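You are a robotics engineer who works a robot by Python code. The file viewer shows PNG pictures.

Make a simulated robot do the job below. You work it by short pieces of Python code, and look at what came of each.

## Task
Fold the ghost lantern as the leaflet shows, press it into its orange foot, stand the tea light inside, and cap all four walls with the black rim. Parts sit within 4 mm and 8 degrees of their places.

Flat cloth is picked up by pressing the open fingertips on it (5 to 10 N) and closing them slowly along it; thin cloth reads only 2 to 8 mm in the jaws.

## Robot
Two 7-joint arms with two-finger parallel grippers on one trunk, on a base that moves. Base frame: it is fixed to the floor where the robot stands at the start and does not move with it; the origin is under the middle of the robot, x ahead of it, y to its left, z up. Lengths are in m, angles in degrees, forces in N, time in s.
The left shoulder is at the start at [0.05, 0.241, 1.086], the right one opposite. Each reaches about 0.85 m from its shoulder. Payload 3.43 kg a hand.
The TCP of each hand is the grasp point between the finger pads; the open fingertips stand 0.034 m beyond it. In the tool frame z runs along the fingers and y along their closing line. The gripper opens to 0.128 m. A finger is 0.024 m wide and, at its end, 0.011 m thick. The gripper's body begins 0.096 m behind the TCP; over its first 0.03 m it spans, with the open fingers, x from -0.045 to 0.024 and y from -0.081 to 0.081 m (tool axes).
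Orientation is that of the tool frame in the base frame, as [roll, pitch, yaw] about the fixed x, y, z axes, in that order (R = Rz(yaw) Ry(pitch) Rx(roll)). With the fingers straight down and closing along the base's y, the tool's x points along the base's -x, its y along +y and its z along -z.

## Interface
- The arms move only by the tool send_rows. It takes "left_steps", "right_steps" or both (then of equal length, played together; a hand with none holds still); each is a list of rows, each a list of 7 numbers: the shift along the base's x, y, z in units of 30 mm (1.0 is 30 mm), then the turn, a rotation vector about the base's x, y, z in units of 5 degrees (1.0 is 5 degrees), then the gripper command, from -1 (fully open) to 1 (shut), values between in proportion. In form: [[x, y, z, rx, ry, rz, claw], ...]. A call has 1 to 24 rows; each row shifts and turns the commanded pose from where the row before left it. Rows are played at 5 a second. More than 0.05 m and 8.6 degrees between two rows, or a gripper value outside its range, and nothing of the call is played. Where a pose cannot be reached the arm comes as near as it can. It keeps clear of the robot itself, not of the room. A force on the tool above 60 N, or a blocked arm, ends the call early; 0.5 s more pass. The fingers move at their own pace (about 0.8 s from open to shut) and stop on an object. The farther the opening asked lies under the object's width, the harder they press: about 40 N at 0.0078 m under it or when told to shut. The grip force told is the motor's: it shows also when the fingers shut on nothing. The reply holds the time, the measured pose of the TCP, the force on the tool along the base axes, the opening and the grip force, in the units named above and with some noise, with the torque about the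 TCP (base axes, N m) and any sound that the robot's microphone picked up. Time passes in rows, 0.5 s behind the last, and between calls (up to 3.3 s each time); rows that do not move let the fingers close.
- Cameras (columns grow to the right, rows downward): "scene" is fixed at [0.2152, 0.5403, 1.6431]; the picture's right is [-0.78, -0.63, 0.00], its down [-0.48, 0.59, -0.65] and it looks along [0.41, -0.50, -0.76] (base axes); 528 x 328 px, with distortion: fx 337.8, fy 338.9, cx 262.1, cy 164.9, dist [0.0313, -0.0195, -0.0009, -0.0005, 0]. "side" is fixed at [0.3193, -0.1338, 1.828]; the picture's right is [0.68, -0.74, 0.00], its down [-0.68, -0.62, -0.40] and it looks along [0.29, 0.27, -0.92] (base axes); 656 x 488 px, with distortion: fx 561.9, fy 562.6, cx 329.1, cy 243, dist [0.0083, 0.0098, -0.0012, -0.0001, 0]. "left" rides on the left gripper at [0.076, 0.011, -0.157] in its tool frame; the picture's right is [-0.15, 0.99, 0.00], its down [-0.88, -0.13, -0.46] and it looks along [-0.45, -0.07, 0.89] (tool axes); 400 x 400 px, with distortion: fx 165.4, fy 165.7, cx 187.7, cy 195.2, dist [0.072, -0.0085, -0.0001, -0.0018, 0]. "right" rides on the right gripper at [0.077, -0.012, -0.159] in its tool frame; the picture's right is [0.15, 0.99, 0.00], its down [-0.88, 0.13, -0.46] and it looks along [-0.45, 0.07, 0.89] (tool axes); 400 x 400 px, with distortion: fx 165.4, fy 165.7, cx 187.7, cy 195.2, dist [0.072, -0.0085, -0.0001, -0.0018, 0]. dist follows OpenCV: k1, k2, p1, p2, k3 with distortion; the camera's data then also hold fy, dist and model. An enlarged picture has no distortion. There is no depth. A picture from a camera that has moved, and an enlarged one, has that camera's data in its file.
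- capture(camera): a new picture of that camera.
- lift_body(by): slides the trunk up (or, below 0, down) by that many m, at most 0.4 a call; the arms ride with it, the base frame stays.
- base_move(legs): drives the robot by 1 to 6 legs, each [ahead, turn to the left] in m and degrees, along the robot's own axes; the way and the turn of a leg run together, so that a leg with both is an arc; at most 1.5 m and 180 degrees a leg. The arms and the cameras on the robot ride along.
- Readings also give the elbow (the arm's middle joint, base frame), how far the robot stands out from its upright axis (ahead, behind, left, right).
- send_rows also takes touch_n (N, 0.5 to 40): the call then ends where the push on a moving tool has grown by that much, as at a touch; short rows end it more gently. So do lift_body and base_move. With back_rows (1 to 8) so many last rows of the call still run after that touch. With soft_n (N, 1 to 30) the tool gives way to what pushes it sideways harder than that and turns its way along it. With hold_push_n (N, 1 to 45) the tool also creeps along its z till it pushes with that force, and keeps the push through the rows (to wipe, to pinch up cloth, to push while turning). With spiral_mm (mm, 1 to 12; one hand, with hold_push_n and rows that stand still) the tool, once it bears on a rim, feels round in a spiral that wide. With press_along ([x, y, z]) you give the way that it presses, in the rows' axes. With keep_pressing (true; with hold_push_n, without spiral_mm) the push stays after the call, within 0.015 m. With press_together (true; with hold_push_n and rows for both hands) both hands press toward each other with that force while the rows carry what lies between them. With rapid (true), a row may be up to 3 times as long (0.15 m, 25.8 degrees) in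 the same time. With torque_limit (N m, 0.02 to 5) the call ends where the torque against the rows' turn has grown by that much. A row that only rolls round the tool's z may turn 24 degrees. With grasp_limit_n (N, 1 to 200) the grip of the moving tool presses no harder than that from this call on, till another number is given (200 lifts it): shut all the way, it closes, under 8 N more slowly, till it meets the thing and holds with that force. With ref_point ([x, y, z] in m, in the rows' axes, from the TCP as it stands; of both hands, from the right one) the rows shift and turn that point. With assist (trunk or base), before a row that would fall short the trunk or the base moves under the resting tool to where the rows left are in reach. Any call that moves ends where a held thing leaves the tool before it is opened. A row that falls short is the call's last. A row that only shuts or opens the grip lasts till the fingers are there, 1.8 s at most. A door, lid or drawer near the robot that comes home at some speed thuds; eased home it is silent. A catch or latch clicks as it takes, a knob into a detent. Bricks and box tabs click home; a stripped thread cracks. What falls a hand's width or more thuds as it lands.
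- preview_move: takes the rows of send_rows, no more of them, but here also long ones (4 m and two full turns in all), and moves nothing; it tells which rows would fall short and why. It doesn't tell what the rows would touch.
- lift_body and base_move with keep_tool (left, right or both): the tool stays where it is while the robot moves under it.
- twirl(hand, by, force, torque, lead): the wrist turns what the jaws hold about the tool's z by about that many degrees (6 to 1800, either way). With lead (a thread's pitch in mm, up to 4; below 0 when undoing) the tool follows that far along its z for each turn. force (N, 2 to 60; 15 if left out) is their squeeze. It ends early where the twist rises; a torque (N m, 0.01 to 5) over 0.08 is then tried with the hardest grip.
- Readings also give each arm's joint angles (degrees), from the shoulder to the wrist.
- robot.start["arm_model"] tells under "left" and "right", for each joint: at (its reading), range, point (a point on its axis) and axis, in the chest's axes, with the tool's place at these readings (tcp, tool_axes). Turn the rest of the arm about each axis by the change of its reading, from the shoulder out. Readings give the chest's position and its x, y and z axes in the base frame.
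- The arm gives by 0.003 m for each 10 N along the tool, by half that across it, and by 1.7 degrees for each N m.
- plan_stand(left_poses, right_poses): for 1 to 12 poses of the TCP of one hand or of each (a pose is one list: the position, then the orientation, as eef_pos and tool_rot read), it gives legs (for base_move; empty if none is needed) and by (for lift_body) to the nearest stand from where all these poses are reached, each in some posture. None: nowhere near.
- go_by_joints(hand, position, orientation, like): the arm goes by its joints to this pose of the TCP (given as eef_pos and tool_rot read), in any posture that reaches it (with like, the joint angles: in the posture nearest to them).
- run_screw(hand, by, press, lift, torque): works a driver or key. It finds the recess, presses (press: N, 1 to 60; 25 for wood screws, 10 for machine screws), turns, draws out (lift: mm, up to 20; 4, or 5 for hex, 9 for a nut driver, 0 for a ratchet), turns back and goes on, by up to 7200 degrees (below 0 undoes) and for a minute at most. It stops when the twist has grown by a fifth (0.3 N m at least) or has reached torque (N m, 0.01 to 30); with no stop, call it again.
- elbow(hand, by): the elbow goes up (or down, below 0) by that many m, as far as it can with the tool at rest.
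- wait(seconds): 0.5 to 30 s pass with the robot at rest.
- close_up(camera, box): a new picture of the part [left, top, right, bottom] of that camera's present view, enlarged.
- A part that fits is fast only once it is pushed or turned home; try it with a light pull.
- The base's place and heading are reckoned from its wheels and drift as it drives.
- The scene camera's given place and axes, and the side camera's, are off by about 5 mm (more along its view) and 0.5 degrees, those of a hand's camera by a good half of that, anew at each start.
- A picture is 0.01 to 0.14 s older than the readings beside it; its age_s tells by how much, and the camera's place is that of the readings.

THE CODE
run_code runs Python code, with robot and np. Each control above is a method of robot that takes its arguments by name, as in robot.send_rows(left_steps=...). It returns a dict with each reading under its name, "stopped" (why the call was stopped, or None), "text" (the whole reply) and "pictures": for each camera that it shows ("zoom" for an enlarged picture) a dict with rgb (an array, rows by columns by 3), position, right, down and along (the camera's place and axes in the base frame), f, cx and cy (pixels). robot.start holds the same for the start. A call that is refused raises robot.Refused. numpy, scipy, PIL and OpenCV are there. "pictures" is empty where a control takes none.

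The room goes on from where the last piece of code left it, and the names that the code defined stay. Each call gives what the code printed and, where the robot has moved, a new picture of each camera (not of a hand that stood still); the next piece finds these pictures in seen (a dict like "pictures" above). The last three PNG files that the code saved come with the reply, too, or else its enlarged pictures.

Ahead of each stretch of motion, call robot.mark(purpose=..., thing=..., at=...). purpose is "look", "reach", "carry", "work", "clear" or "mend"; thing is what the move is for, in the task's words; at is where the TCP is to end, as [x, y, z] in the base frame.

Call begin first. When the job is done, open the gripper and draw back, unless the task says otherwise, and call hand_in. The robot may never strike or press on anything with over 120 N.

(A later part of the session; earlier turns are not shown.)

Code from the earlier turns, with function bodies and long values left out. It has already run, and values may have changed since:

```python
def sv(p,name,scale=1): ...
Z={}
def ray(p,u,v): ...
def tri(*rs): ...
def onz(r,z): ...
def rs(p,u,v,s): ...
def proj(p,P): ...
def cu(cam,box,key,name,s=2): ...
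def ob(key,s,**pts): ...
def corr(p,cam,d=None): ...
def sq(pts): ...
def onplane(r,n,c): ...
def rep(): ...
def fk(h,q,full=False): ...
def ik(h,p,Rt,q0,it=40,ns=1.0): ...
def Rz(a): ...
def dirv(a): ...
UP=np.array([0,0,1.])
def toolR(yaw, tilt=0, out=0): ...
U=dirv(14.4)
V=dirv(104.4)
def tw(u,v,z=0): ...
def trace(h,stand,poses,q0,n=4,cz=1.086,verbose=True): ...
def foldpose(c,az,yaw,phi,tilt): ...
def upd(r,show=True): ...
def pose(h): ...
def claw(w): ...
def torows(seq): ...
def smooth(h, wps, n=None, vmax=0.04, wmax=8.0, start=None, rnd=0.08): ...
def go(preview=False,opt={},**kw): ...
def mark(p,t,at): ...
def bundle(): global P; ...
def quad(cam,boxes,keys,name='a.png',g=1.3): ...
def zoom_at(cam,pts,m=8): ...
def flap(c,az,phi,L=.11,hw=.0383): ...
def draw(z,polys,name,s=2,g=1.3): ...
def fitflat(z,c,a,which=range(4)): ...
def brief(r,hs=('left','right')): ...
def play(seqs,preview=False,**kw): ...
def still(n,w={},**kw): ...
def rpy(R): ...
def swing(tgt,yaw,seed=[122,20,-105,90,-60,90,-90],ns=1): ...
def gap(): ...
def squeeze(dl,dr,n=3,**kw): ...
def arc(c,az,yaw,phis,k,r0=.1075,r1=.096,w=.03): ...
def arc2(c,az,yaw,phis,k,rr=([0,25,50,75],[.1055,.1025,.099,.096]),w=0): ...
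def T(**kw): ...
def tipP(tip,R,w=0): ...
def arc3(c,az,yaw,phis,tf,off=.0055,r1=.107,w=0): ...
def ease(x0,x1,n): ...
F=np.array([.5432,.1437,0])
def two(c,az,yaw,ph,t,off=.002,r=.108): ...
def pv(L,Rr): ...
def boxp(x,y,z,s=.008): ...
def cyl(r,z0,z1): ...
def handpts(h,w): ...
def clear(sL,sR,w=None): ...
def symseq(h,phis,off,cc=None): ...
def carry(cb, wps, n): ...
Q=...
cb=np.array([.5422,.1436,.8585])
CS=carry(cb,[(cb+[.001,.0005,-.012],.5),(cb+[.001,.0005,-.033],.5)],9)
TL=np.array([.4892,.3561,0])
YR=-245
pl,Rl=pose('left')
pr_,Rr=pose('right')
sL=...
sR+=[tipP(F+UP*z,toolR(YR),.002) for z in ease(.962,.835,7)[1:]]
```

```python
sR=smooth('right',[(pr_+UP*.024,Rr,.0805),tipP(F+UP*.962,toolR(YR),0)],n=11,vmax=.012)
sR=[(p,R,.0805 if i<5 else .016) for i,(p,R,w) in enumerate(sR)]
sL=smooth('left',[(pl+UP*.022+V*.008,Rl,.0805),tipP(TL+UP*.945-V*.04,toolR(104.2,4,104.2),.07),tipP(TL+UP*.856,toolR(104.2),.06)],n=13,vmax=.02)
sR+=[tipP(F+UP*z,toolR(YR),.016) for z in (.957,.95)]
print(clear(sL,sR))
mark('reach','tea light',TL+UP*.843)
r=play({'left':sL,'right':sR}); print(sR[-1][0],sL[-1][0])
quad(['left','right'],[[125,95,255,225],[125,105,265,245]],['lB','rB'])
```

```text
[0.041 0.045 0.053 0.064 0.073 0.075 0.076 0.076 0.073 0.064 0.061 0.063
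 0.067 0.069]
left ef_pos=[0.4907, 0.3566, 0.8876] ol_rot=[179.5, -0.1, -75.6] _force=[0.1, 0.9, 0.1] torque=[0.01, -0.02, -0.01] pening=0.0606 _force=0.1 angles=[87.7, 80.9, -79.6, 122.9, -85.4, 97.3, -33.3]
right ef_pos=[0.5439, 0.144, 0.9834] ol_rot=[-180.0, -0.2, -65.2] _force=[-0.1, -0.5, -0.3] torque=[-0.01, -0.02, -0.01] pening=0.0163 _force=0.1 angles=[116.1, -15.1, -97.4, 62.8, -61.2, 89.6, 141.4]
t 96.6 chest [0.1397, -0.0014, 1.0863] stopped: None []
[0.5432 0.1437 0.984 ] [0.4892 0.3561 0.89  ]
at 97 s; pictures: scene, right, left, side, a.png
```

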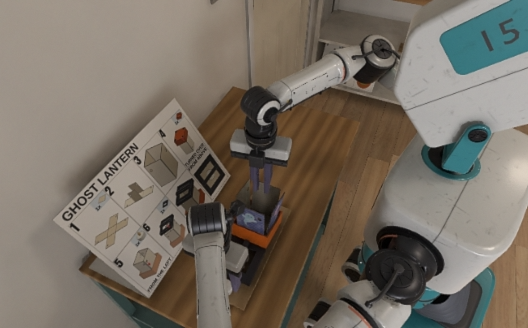

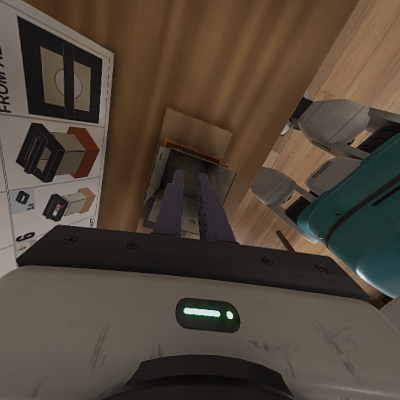

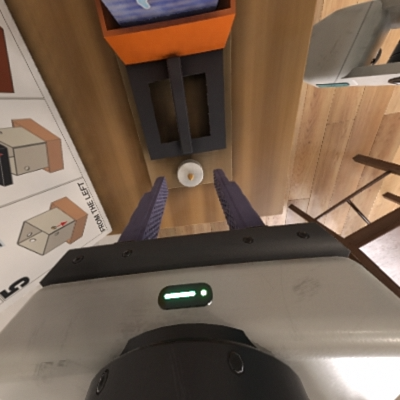

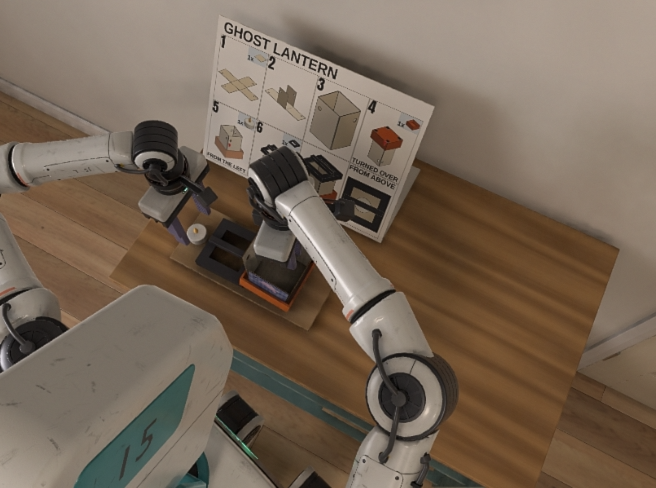

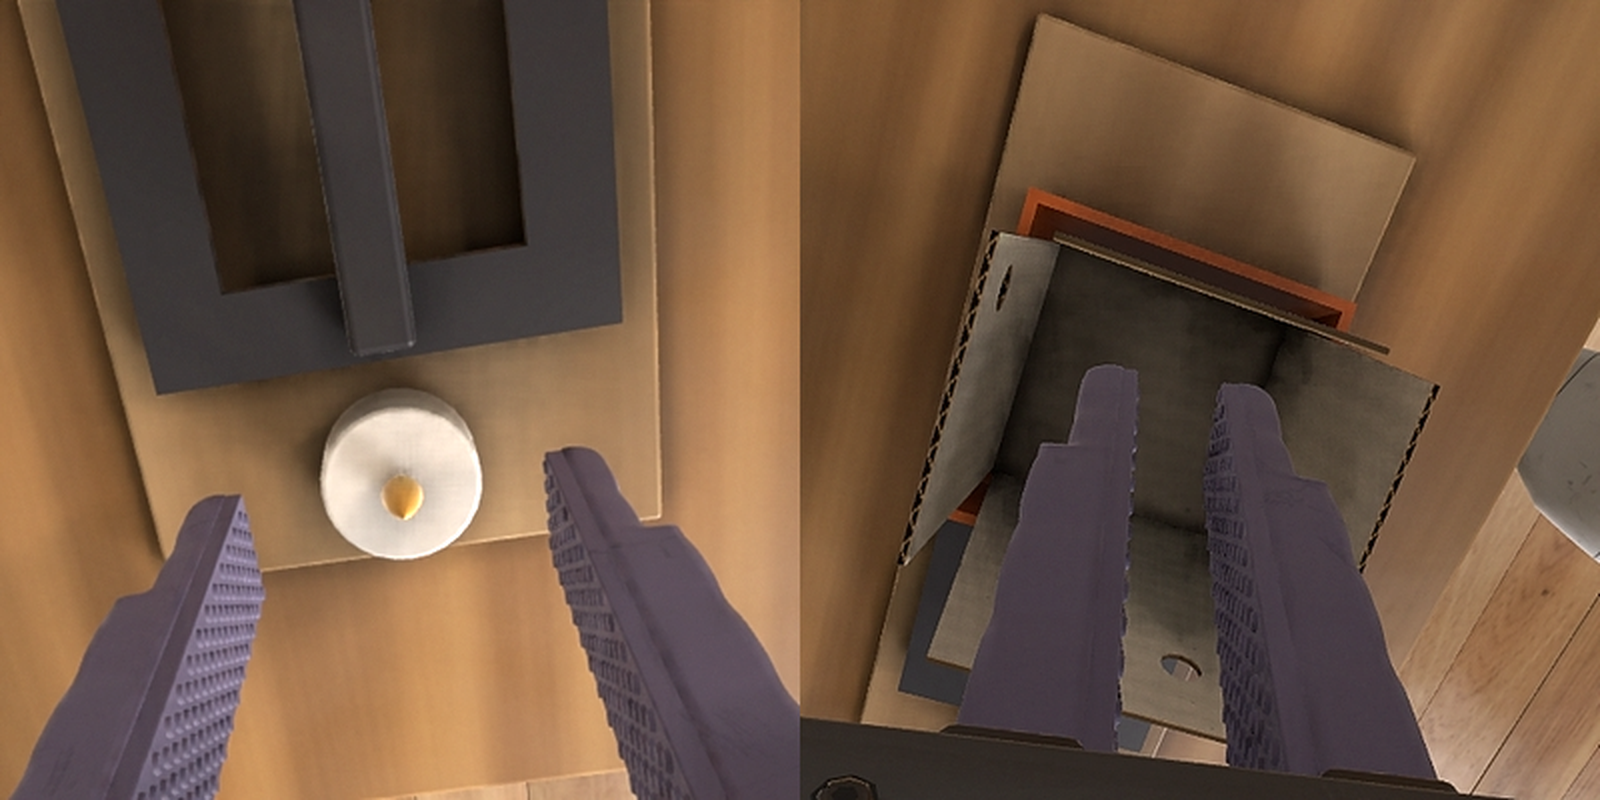

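```python
cu('side',[175,205,335,330],'sB','b.png',2); cu('scene',[205,165,305,265],'cB','c.png',2.5)
quad(['left','left'],[[92,0,242,150],[115,45,245,175]],['lC','lD'])
```

```text
at 97 s; pictures: b.png, c.png, a.png
```

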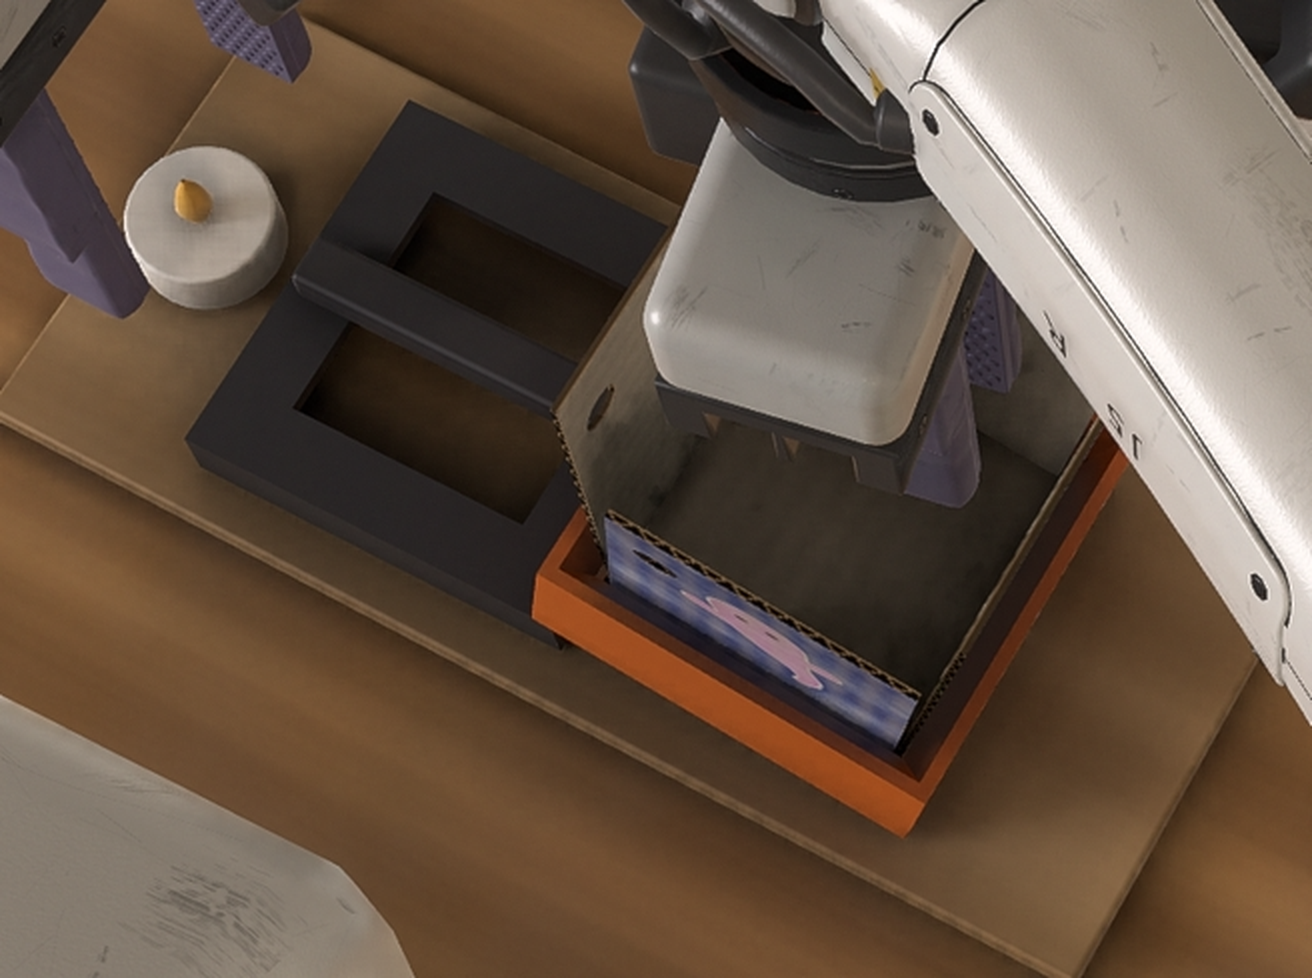

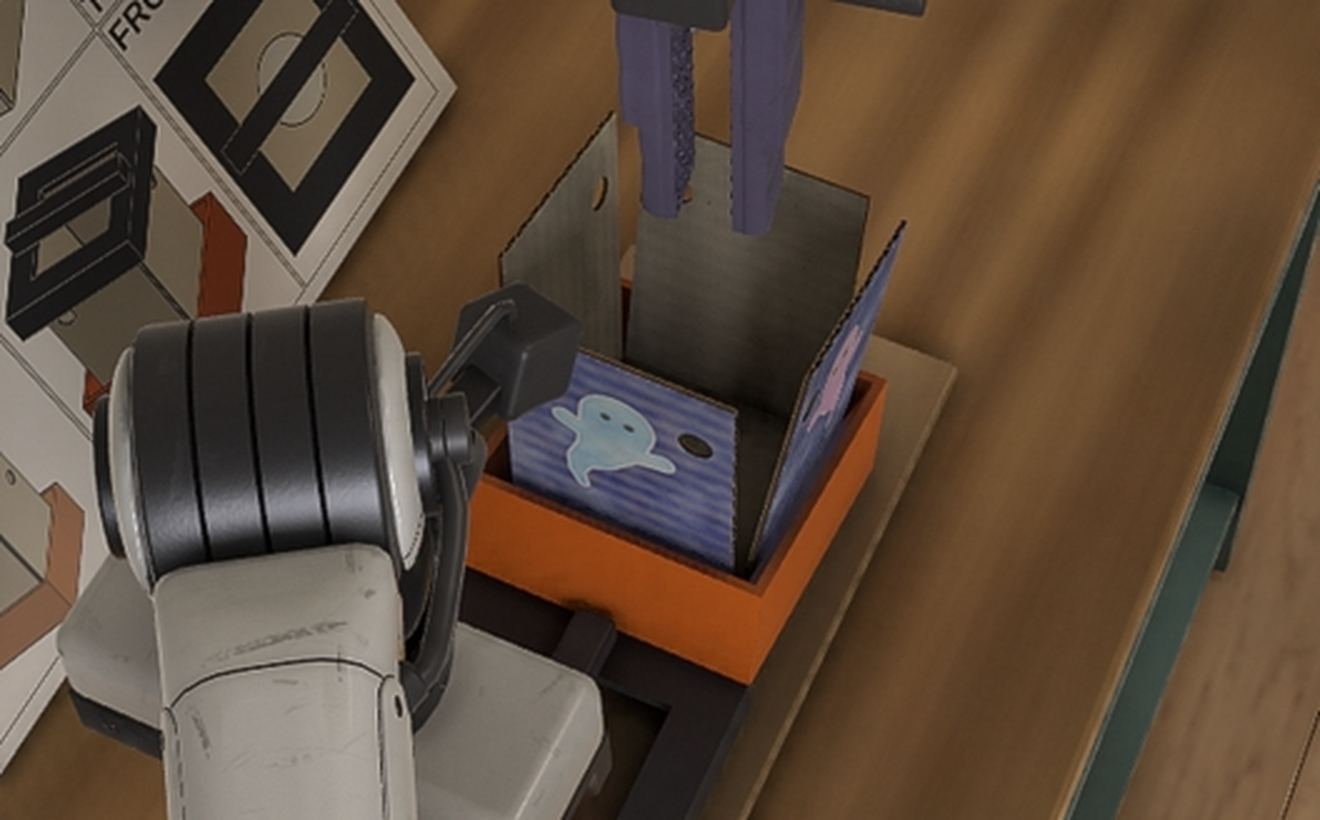

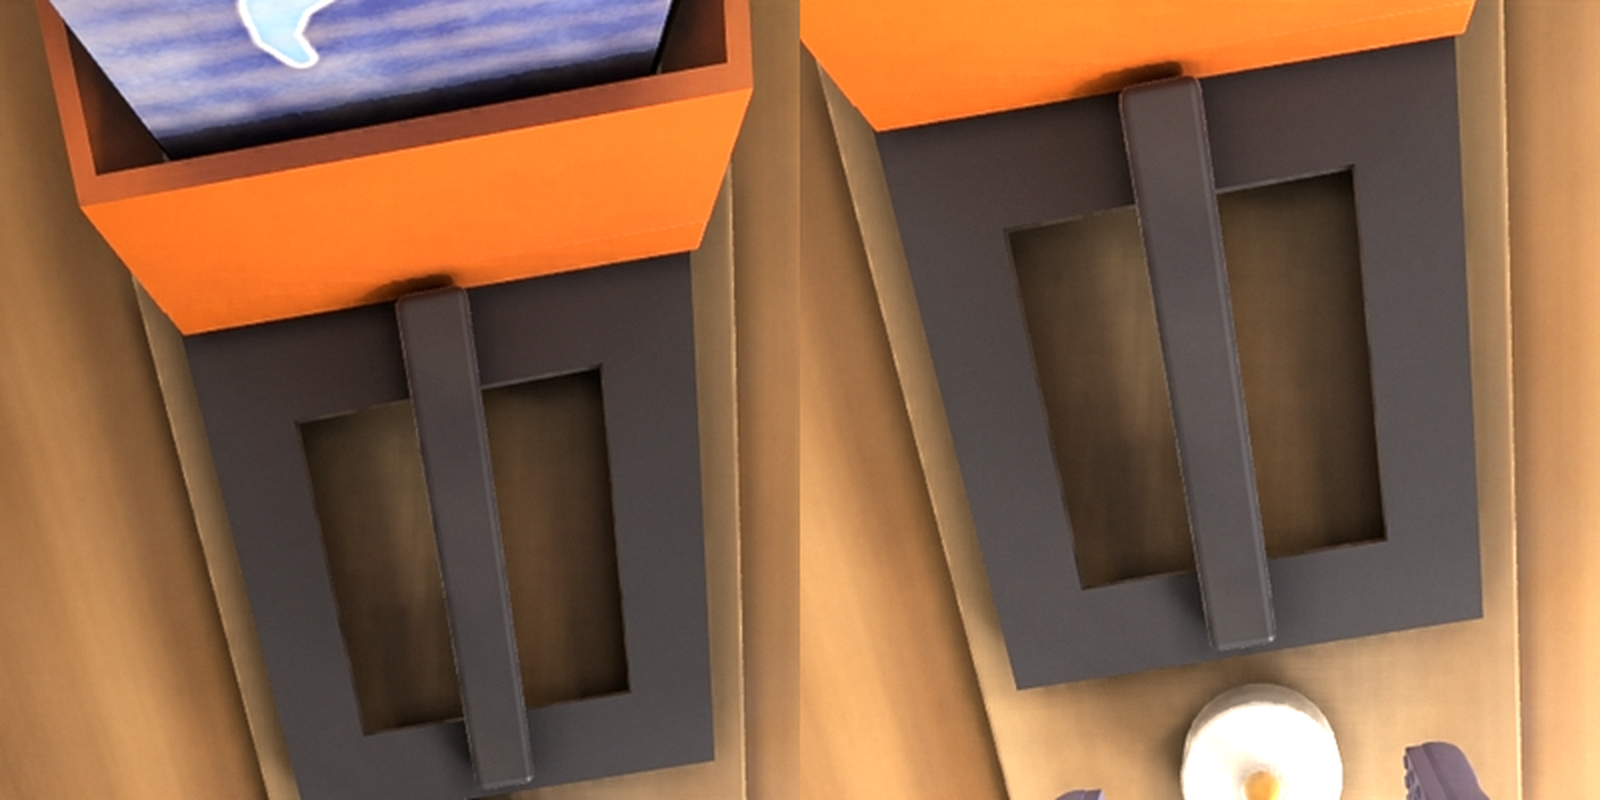

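```python
def uvz(p): return np.array([p@U,p@V,p[2]])
Q=dict(f4=T(sB=(537,569),cB=(761,595),lC=(751,87)),f3=T(sB=(925,802),cB=(886,379),rB=(557,305)),fb4=T(sB=(531,616),cB=(752,686),lC=(696,248)),fb3=T(sB=(906,837),cB=(873,470)),
Wt_S=T(sB=(552,412),cB=(737,409)),St_W=T(sB=(607,513),cB=(804,378)),St_E=T(sB=(919,697),cB=(904,222),rB=(637,385)),Et_S=T(sB=(960,655),cB=(868,197),rB=(590,350)),Nt_E=T(cB=(614,112),rB=(196,231)),Nt_W=T(cB=(500,256),rB=(104,563)))
for k,(p,e) in Q.items(): print(k,uvz(p),e)
zl=corr(Z['lD'],'left')
RC=sq([onz(rs(zl,*uv,2),.825) for uv in [(203,229),(554,164),(587,541),(282,591)]]); print(RC,uvz(RC[0]))
print(uvz(pose('right')[0]),uvz(F))
```

```text
f4 [0.5101 0.0857 0.8711] [0.0003, 0.0016, 0.0018]
f3 [ 0.508  -0.0168  0.8521] [0.0001, 0.0006, 0.0005]
fb4 [0.5098 0.0941 0.8273] [0.0001, 0.0017, 0.0017]
fb3 [ 0.5084 -0.0082  0.807 ] [0.0004, 0.0004]
Wt_S [0.5217 0.0749 0.9561] [0.0005, 0.0005]
St_W [0.5092 0.0543 0.951 ] [0.0008, 0.0008]
St_E [ 0.5072 -0.0211  0.9364] [0.0002, 0.0008, 0.001]
Et_S [ 0.5204 -0.0248  0.9367] [0.0009, 0.0013, 0.001]
Nt_E [ 0.609  -0.0225  0.9368] [0.0003, 0.0003]
Nt_W [0.6096 0.0527 0.9526] [0.001, 0.001]
(array([0.509 , 0.2793, 0.825 ]), array([0.0648, 0.0652, 0.0649, 0.0653]), array([14.7719, 14.7644, 14.8977, 14.7159])) [0.5625 0.1439 0.825 ]
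[0.5626 0.0042 0.9834] [0.5619 0.0041 0.    ]
at 97 s; pictures: none, as the robot has not moved
```

```python
zl=corr(Z['lB'],'left')
circ=np.array([onz(rs(zl,*uv,2),.823) for uv in [(321,484),(482,482),(402,559),(401,405)]]); print(circ.mean(0),np.linalg.norm(circ[0]-circ[1]),np.linalg.norm(circ[2]-circ[3]),T(lB=(402,519),sB=(183,180)))
TL=np.array([*((circ.mean(0)[:2]+TL[:2])/2),0])
YR=-255.8; u0=.560
sR=smooth('right',[tipP(tw(u0,.018,.915),toolR(YR),.028),tipP(tw(u0,.018,.8385),toolR(YR),.028)],n=9,vmax=.02)
sR+=[tipP(tw(u0,v_,.8385),toolR(YR),.028) for v_ in (.014,.010,.0075,.005,.0025,0,-.003,-.006,-.008)]
sL=smooth('left',[tipP(TL+UP*.835,toolR(104.2),.06),tipP(TL+UP*.809,toolR(104.2),.06)],n=8)
print(clear(sL+[sL[-1]]*10,sR)); play({'left':sL,'right':sR},True)
mark('mend','orange foot',sR[-1][0])
play({'left':sL,'right':sR}); print(uvz(pose('right')[0]),sL[-1][0])
cu('side',[175,205,335,330],'sB','b.png',2); cu('scene',[205,165,305,265],'cB','c.png',2.5)
quad(['left','right'],[[135,125,245,235],[85,40,325,280]],['lB','rB'])
```

```text
[0.4893 0.3577 0.823 ] 0.03746573702533741 0.037774039587798874 (array([0.4897, 0.3587, 0.8407]), [0.0008, 0.0008])
[0.068 0.067 0.065 0.061 0.059 0.059 0.059 0.059 0.059 0.059 0.063 0.067
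 0.07  0.072 0.075 0.077 0.08  0.083 0.085]
18 every row is in reach
left ef_pos=[0.4882, 0.3553, 0.8449] ol_rot=[180.0, 0.2, -76.1] _force=[0.4, 0.0, -1.3] torque=[-0.02, -0.01, -0.01] pening=0.0606 _force=0.0 angles=[82.2, 81.8, -82.7, 124.5, -91.3, 90.4, -33.4]
right ef_pos=[0.542, 0.1309, 0.8735] ol_rot=[179.9, -0.1, -75.9] _force=[0.1, 1.3, 0.2] torque=[0.05, 0.04, 0.0] pening=0.0262 _force=0.1 angles=[106.4, -12.3, -104.9, 72.9, -68.8, 77.9, 156.7]
t 100.5 chest [0.1389, -0.0012, 1.0877] stopped: None []
[ 0.5575 -0.008   0.8735] [0.4893 0.3569 0.843 ]
at 101 s; pictures: scene, right, left, side, b.png, c.png, a.png
```

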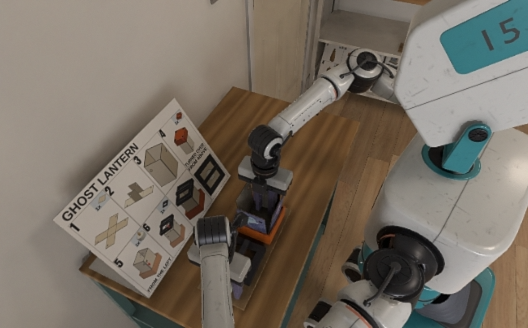

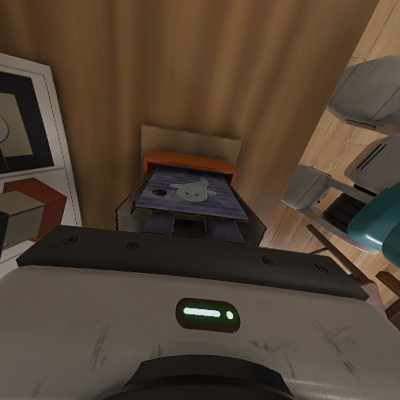

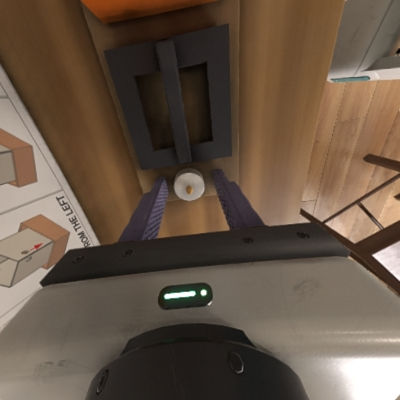

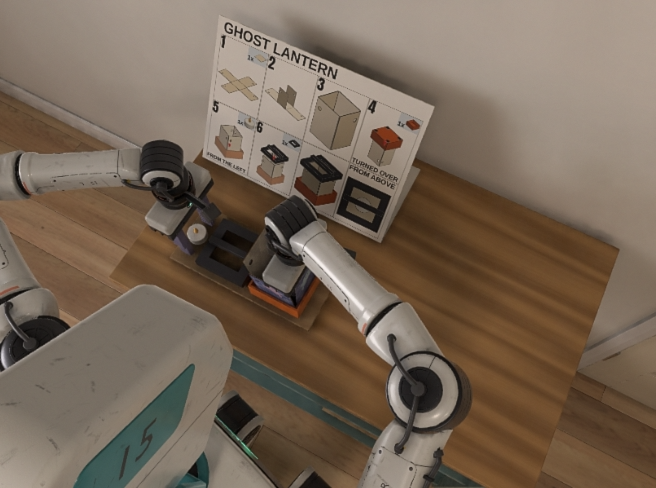

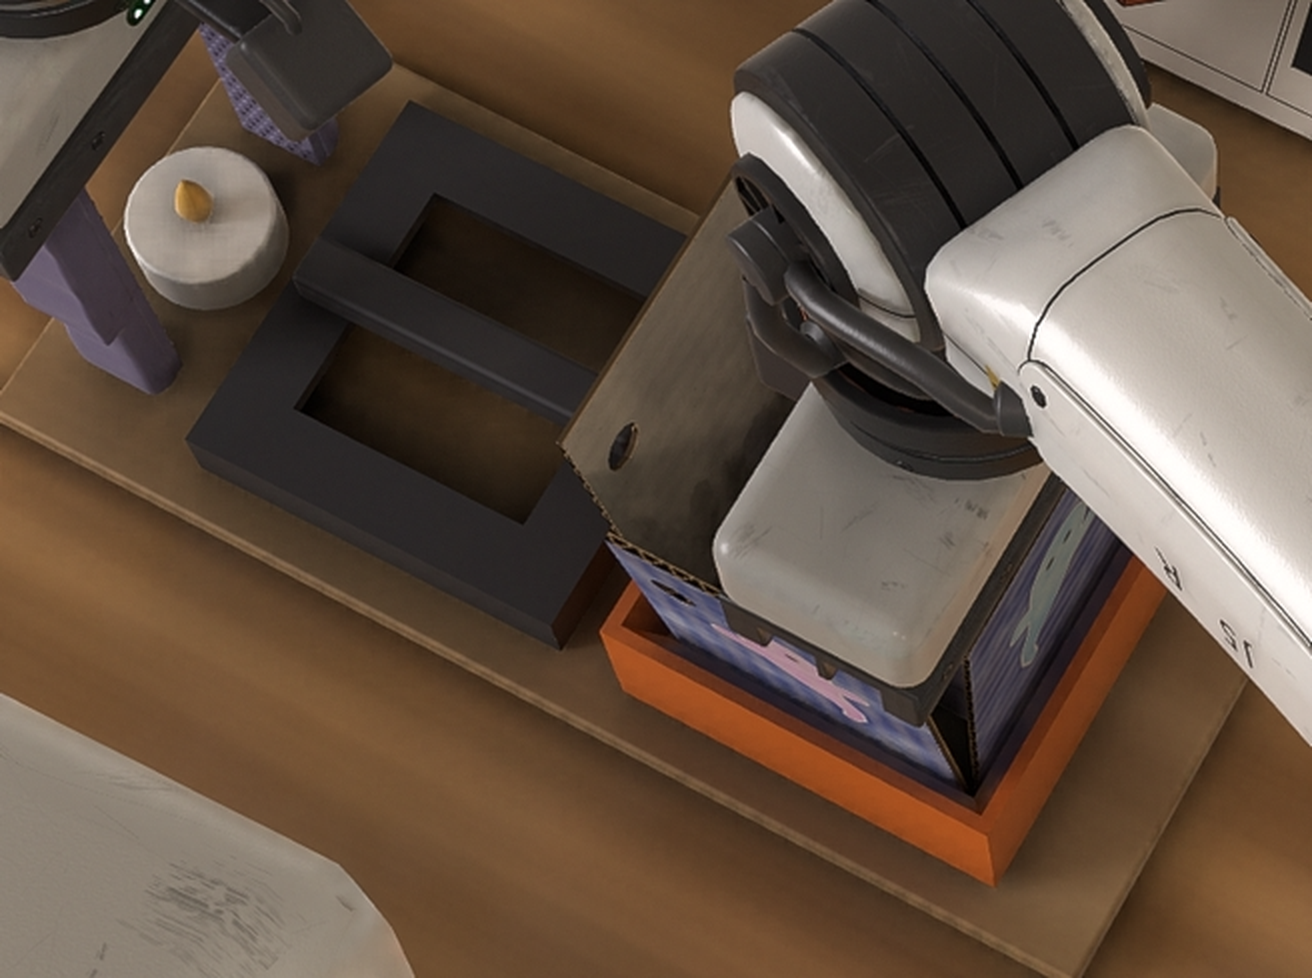

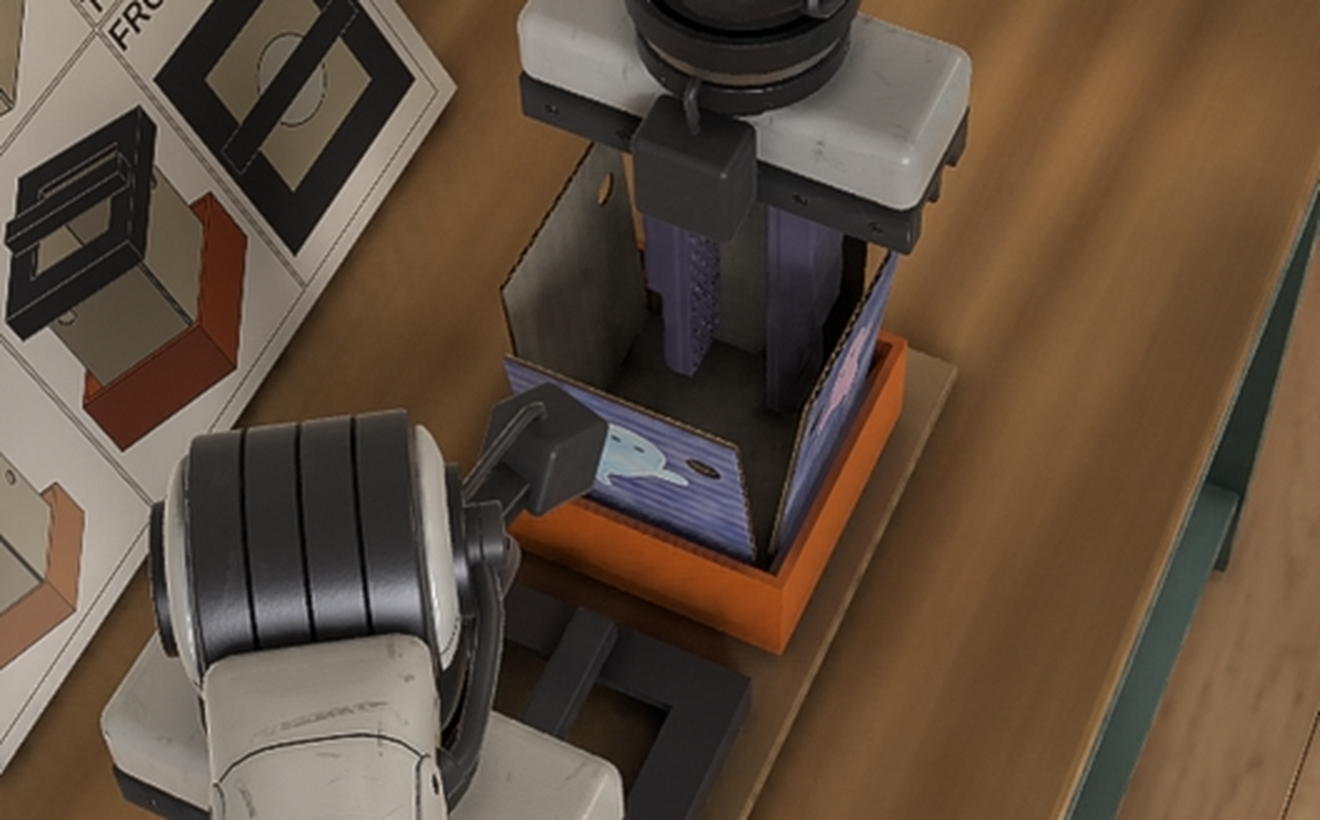

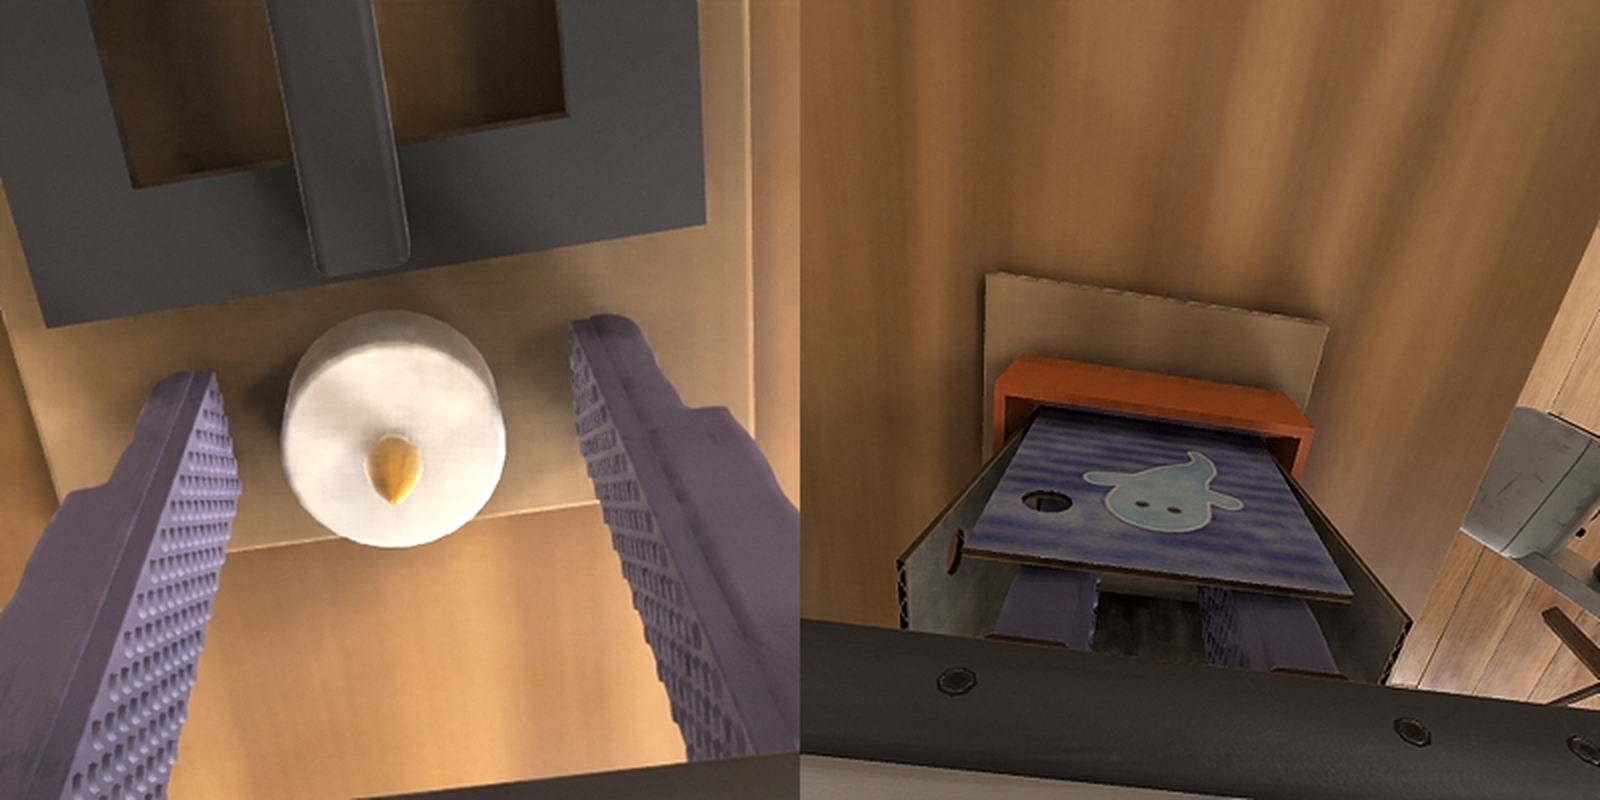

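```python
f4,e4=T(sB=(600,631),cB=(781,586)); f3,e3=T(sB=(986,834),cB=(908,341),rB=(514,428)); f2=onz(rs(corr(Z['rB'],'right'),194,379,2),.8522)
print(uvz(f4),e4,uvz(f3),e3,uvz(f2)); e_=f4-f3; fa=np.degrees(np.arctan2(e_[1],e_[0]))-90
F=(f3+f4)/2+dirv(fa)*.0518; F[2]=0; print(F,uvz(F),fa)
sR=smooth('right',[tipP(F+UP*.836,toolR(YR),.026)],n=4)
p,R=pose('left'); sL=smooth('left',[(p+V*.0015+U*.0007-UP*.001,R,.06)],n=2); sL+=[(*sL[-1][:2],.044)]*2
mark('work','ghost lantern',F+UP*.848)
play({'left':sL,'right':sR})
r=upd(robot.send_rows(right_steps=[[0,0,-.1,0,0,0,claw(.026)]]*11,touch_n=18),False); brief(r)
cu('side',[175,205,335,330],'sB','b.png',2); cu('scene',[205,165,305,265],'cB','c.png',2.5)
```

```text
[0.5086 0.0698 0.8539] [0.0006, 0.0006] [ 0.5075 -0.0331  0.8528] [0.0001, 0.0002, 0.0001] [ 0.6119 -0.0347  0.8522]
[0.5379 0.1565 0.    ] [0.5599 0.0178 0.    ] 13.772936095274744
left ef_pos=[0.4898, 0.357, 0.8438] ol_rot=[180.0, 0.2, -76.1] _force=[0.0, 0.4, 0.1] torque=[0.03, 0.03, -0.03] pening=0.0437 _force=0.0 angles=[82.1, 81.7, -82.8, 124.1, -91.4, 90.3, -33.7]
right ef_pos=[0.5385, 0.1562, 0.8707] ol_rot=[179.9, -0.2, -75.9] _force=[0.8, -0.1, -0.4] torque=[-0.01, 0.01, 0.02] pening=0.0262 _force=0.1 angles=[105.3, -17.5, -104.8, 66.7, -68.5, 78.8, 156.0]
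t 101.8 chest [0.139, -0.0012, 1.0877] stopped: None []
left ef_pos=[0.4896, 0.3572, 0.8439] ol_rot=[180.0, 0.2, -76.1] _force=[0.1, 0.9, 0.2] torque=[0.03, 0.0, -0.01] pening=0.0437 _force=0.1 angles=[82.1, 81.7, -82.8, 124.1, -91.4, 90.3, -33.7]
right ef_pos=[0.54, 0.1564, 0.8551] ol_rot=[-179.9, 0.2, -75.9] _force=[0.3, 0.4, 3.4] torque=[-0.02, -0.01, -0.02] pening=0.0262 _force=0.0 angles=[104.0, -17.5, -105.9, 67.2, -69.4, 77.0, 156.4]
t 104.1 chest [0.1388, -0.0011, 1.0876] stopped: stopped in row 9 (right hand): the force on the tool changed by as much as was asked; the commanded pose now lies on the row's line, as far along as the tool got []
at 104 s; pictures: scene, right, left, side, b.png, c.png
```

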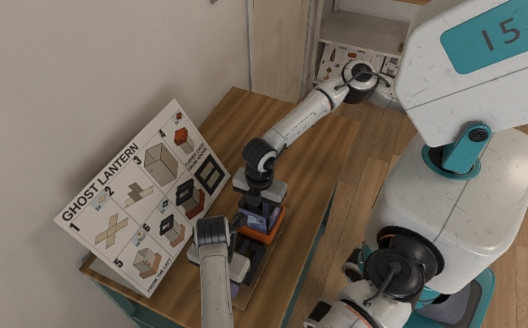

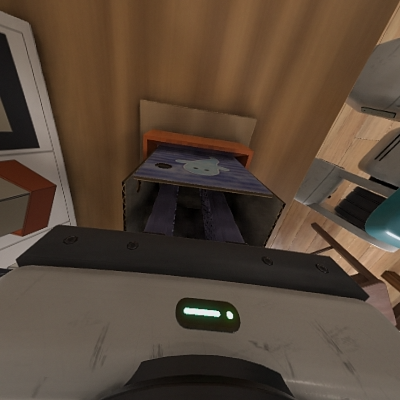

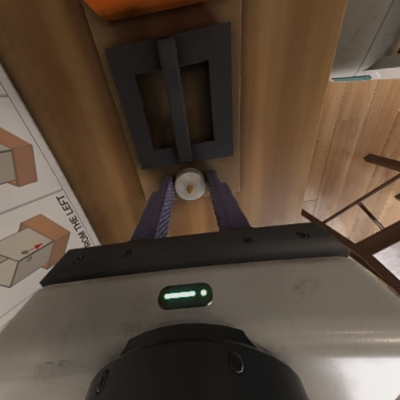

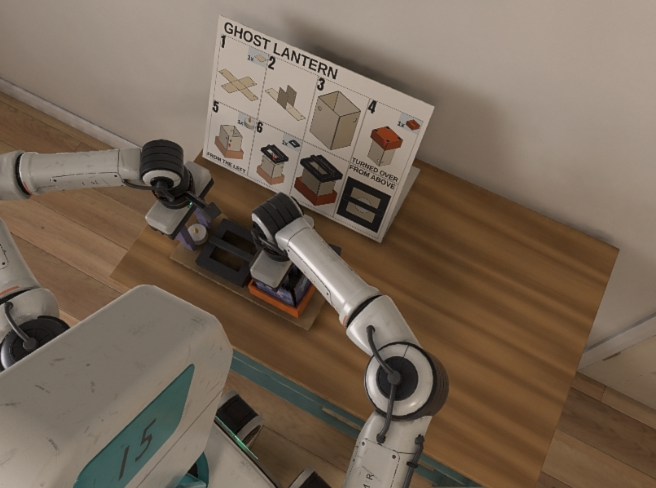

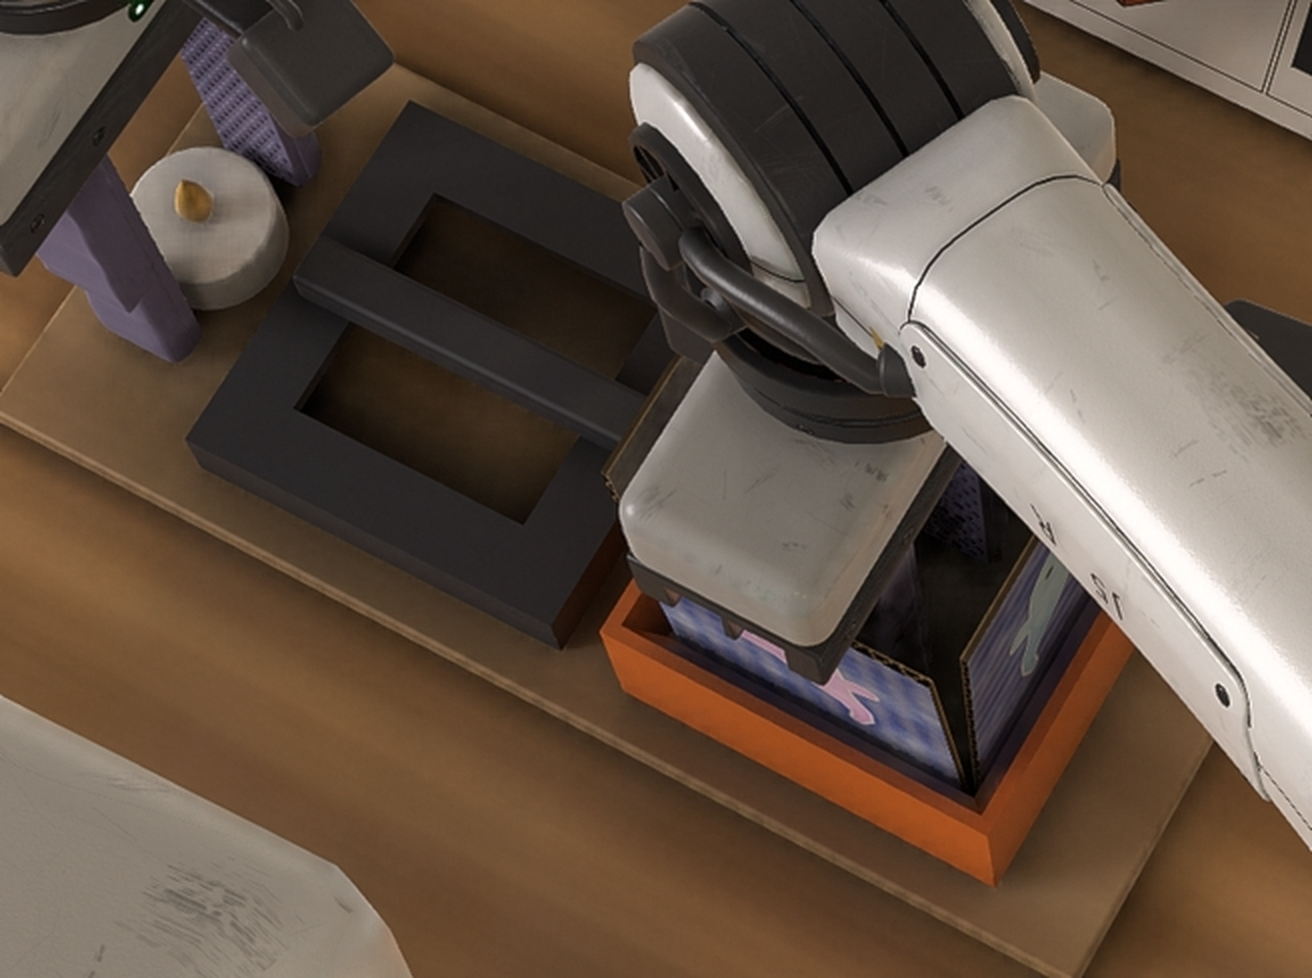

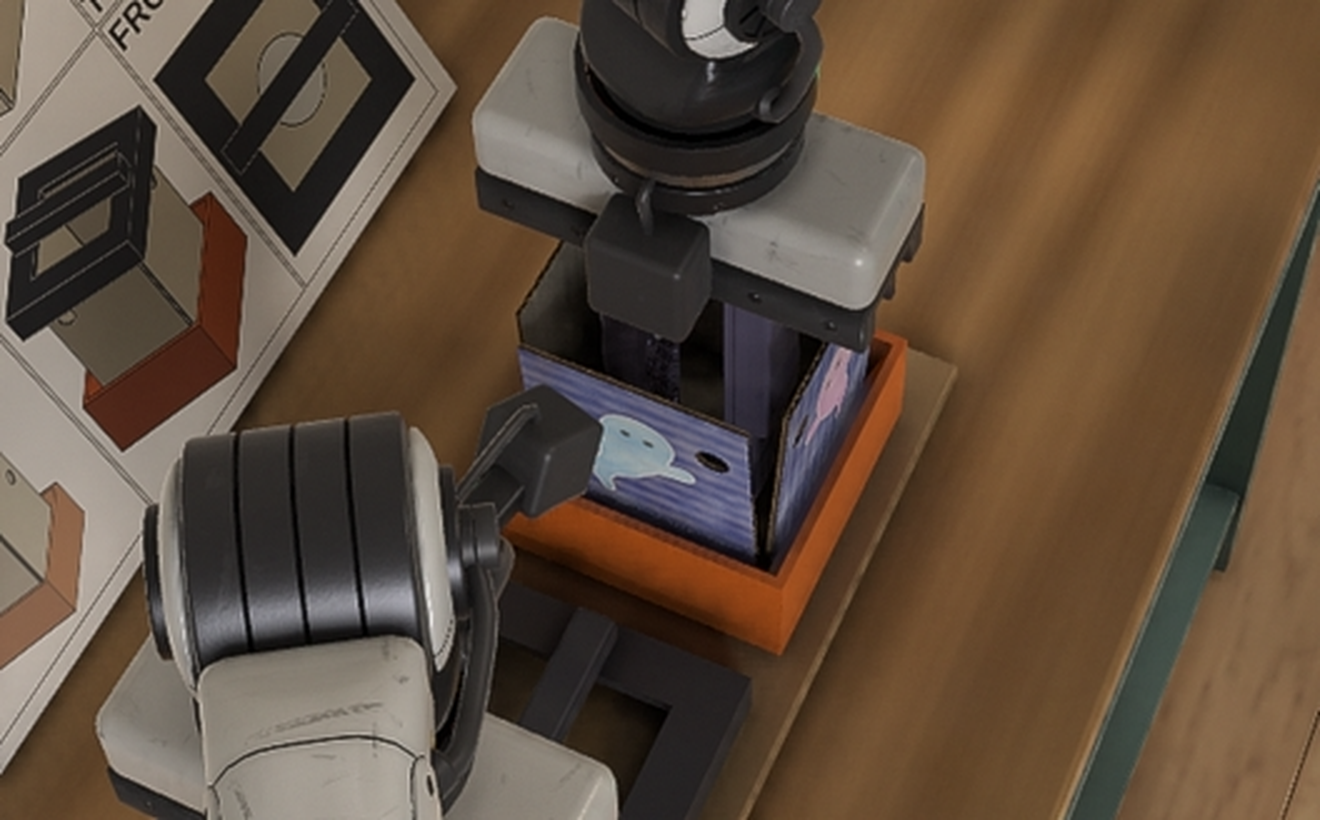

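```python
def onvert(r,xy):
    o,dd=r; t=((xy-o[:2])@dd[:2])/(dd[:2]@dd[:2]); x=o+dd*t; return x[2],np.linalg.norm(x[:2]-xy)
print(P['fb3'],P['fm1'])
print(onvert(rs(corr(Z['sf'],'side'),569,204,2),P['fm1'][:2]),onvert(rs(corr(Z['l4'],'left'),572,598,2),P['fm1'][:2]),onvert(rs(corr(Z['l4'],'left'),195,578,2),P['fm2'][:2]))
F0=np.array([.5435,.144,0])
def sqr(c,h,z,a=14.2): return [np.array([*(c+Rz(a)@[h*i,h*j,0])[:2],z]) for i,j in((1,1),(1,-1),(-1,-1),(-1,1),(1,1))]
draw(corr(Z['sf'],'side'),[sqr(F0,.0417,z)[:2] for z in (.8326,.8195,.8125)],'a.png',2,1.8)
z=dict(corr(Z['r3'],'right')); draw(z,[sqr(F0,.0417,z_)[3:] for z_ in (.8326,.8195,.8125)],'b.png',4,1.8)
```

```text
[0.5054 0.0808 0.8091] [0.5743 0.1951 0.8326]
(np.float64(0.8127987333124327), np.float64(0.0011196548380197802)) (np.float64(0.8177790702234231), np.float64(0.00024192816067595947)) (np.float64(0.8159836659397386), np.float64(7.719918405701257e-05))
at 104 s; pictures: a.png, b.png
```

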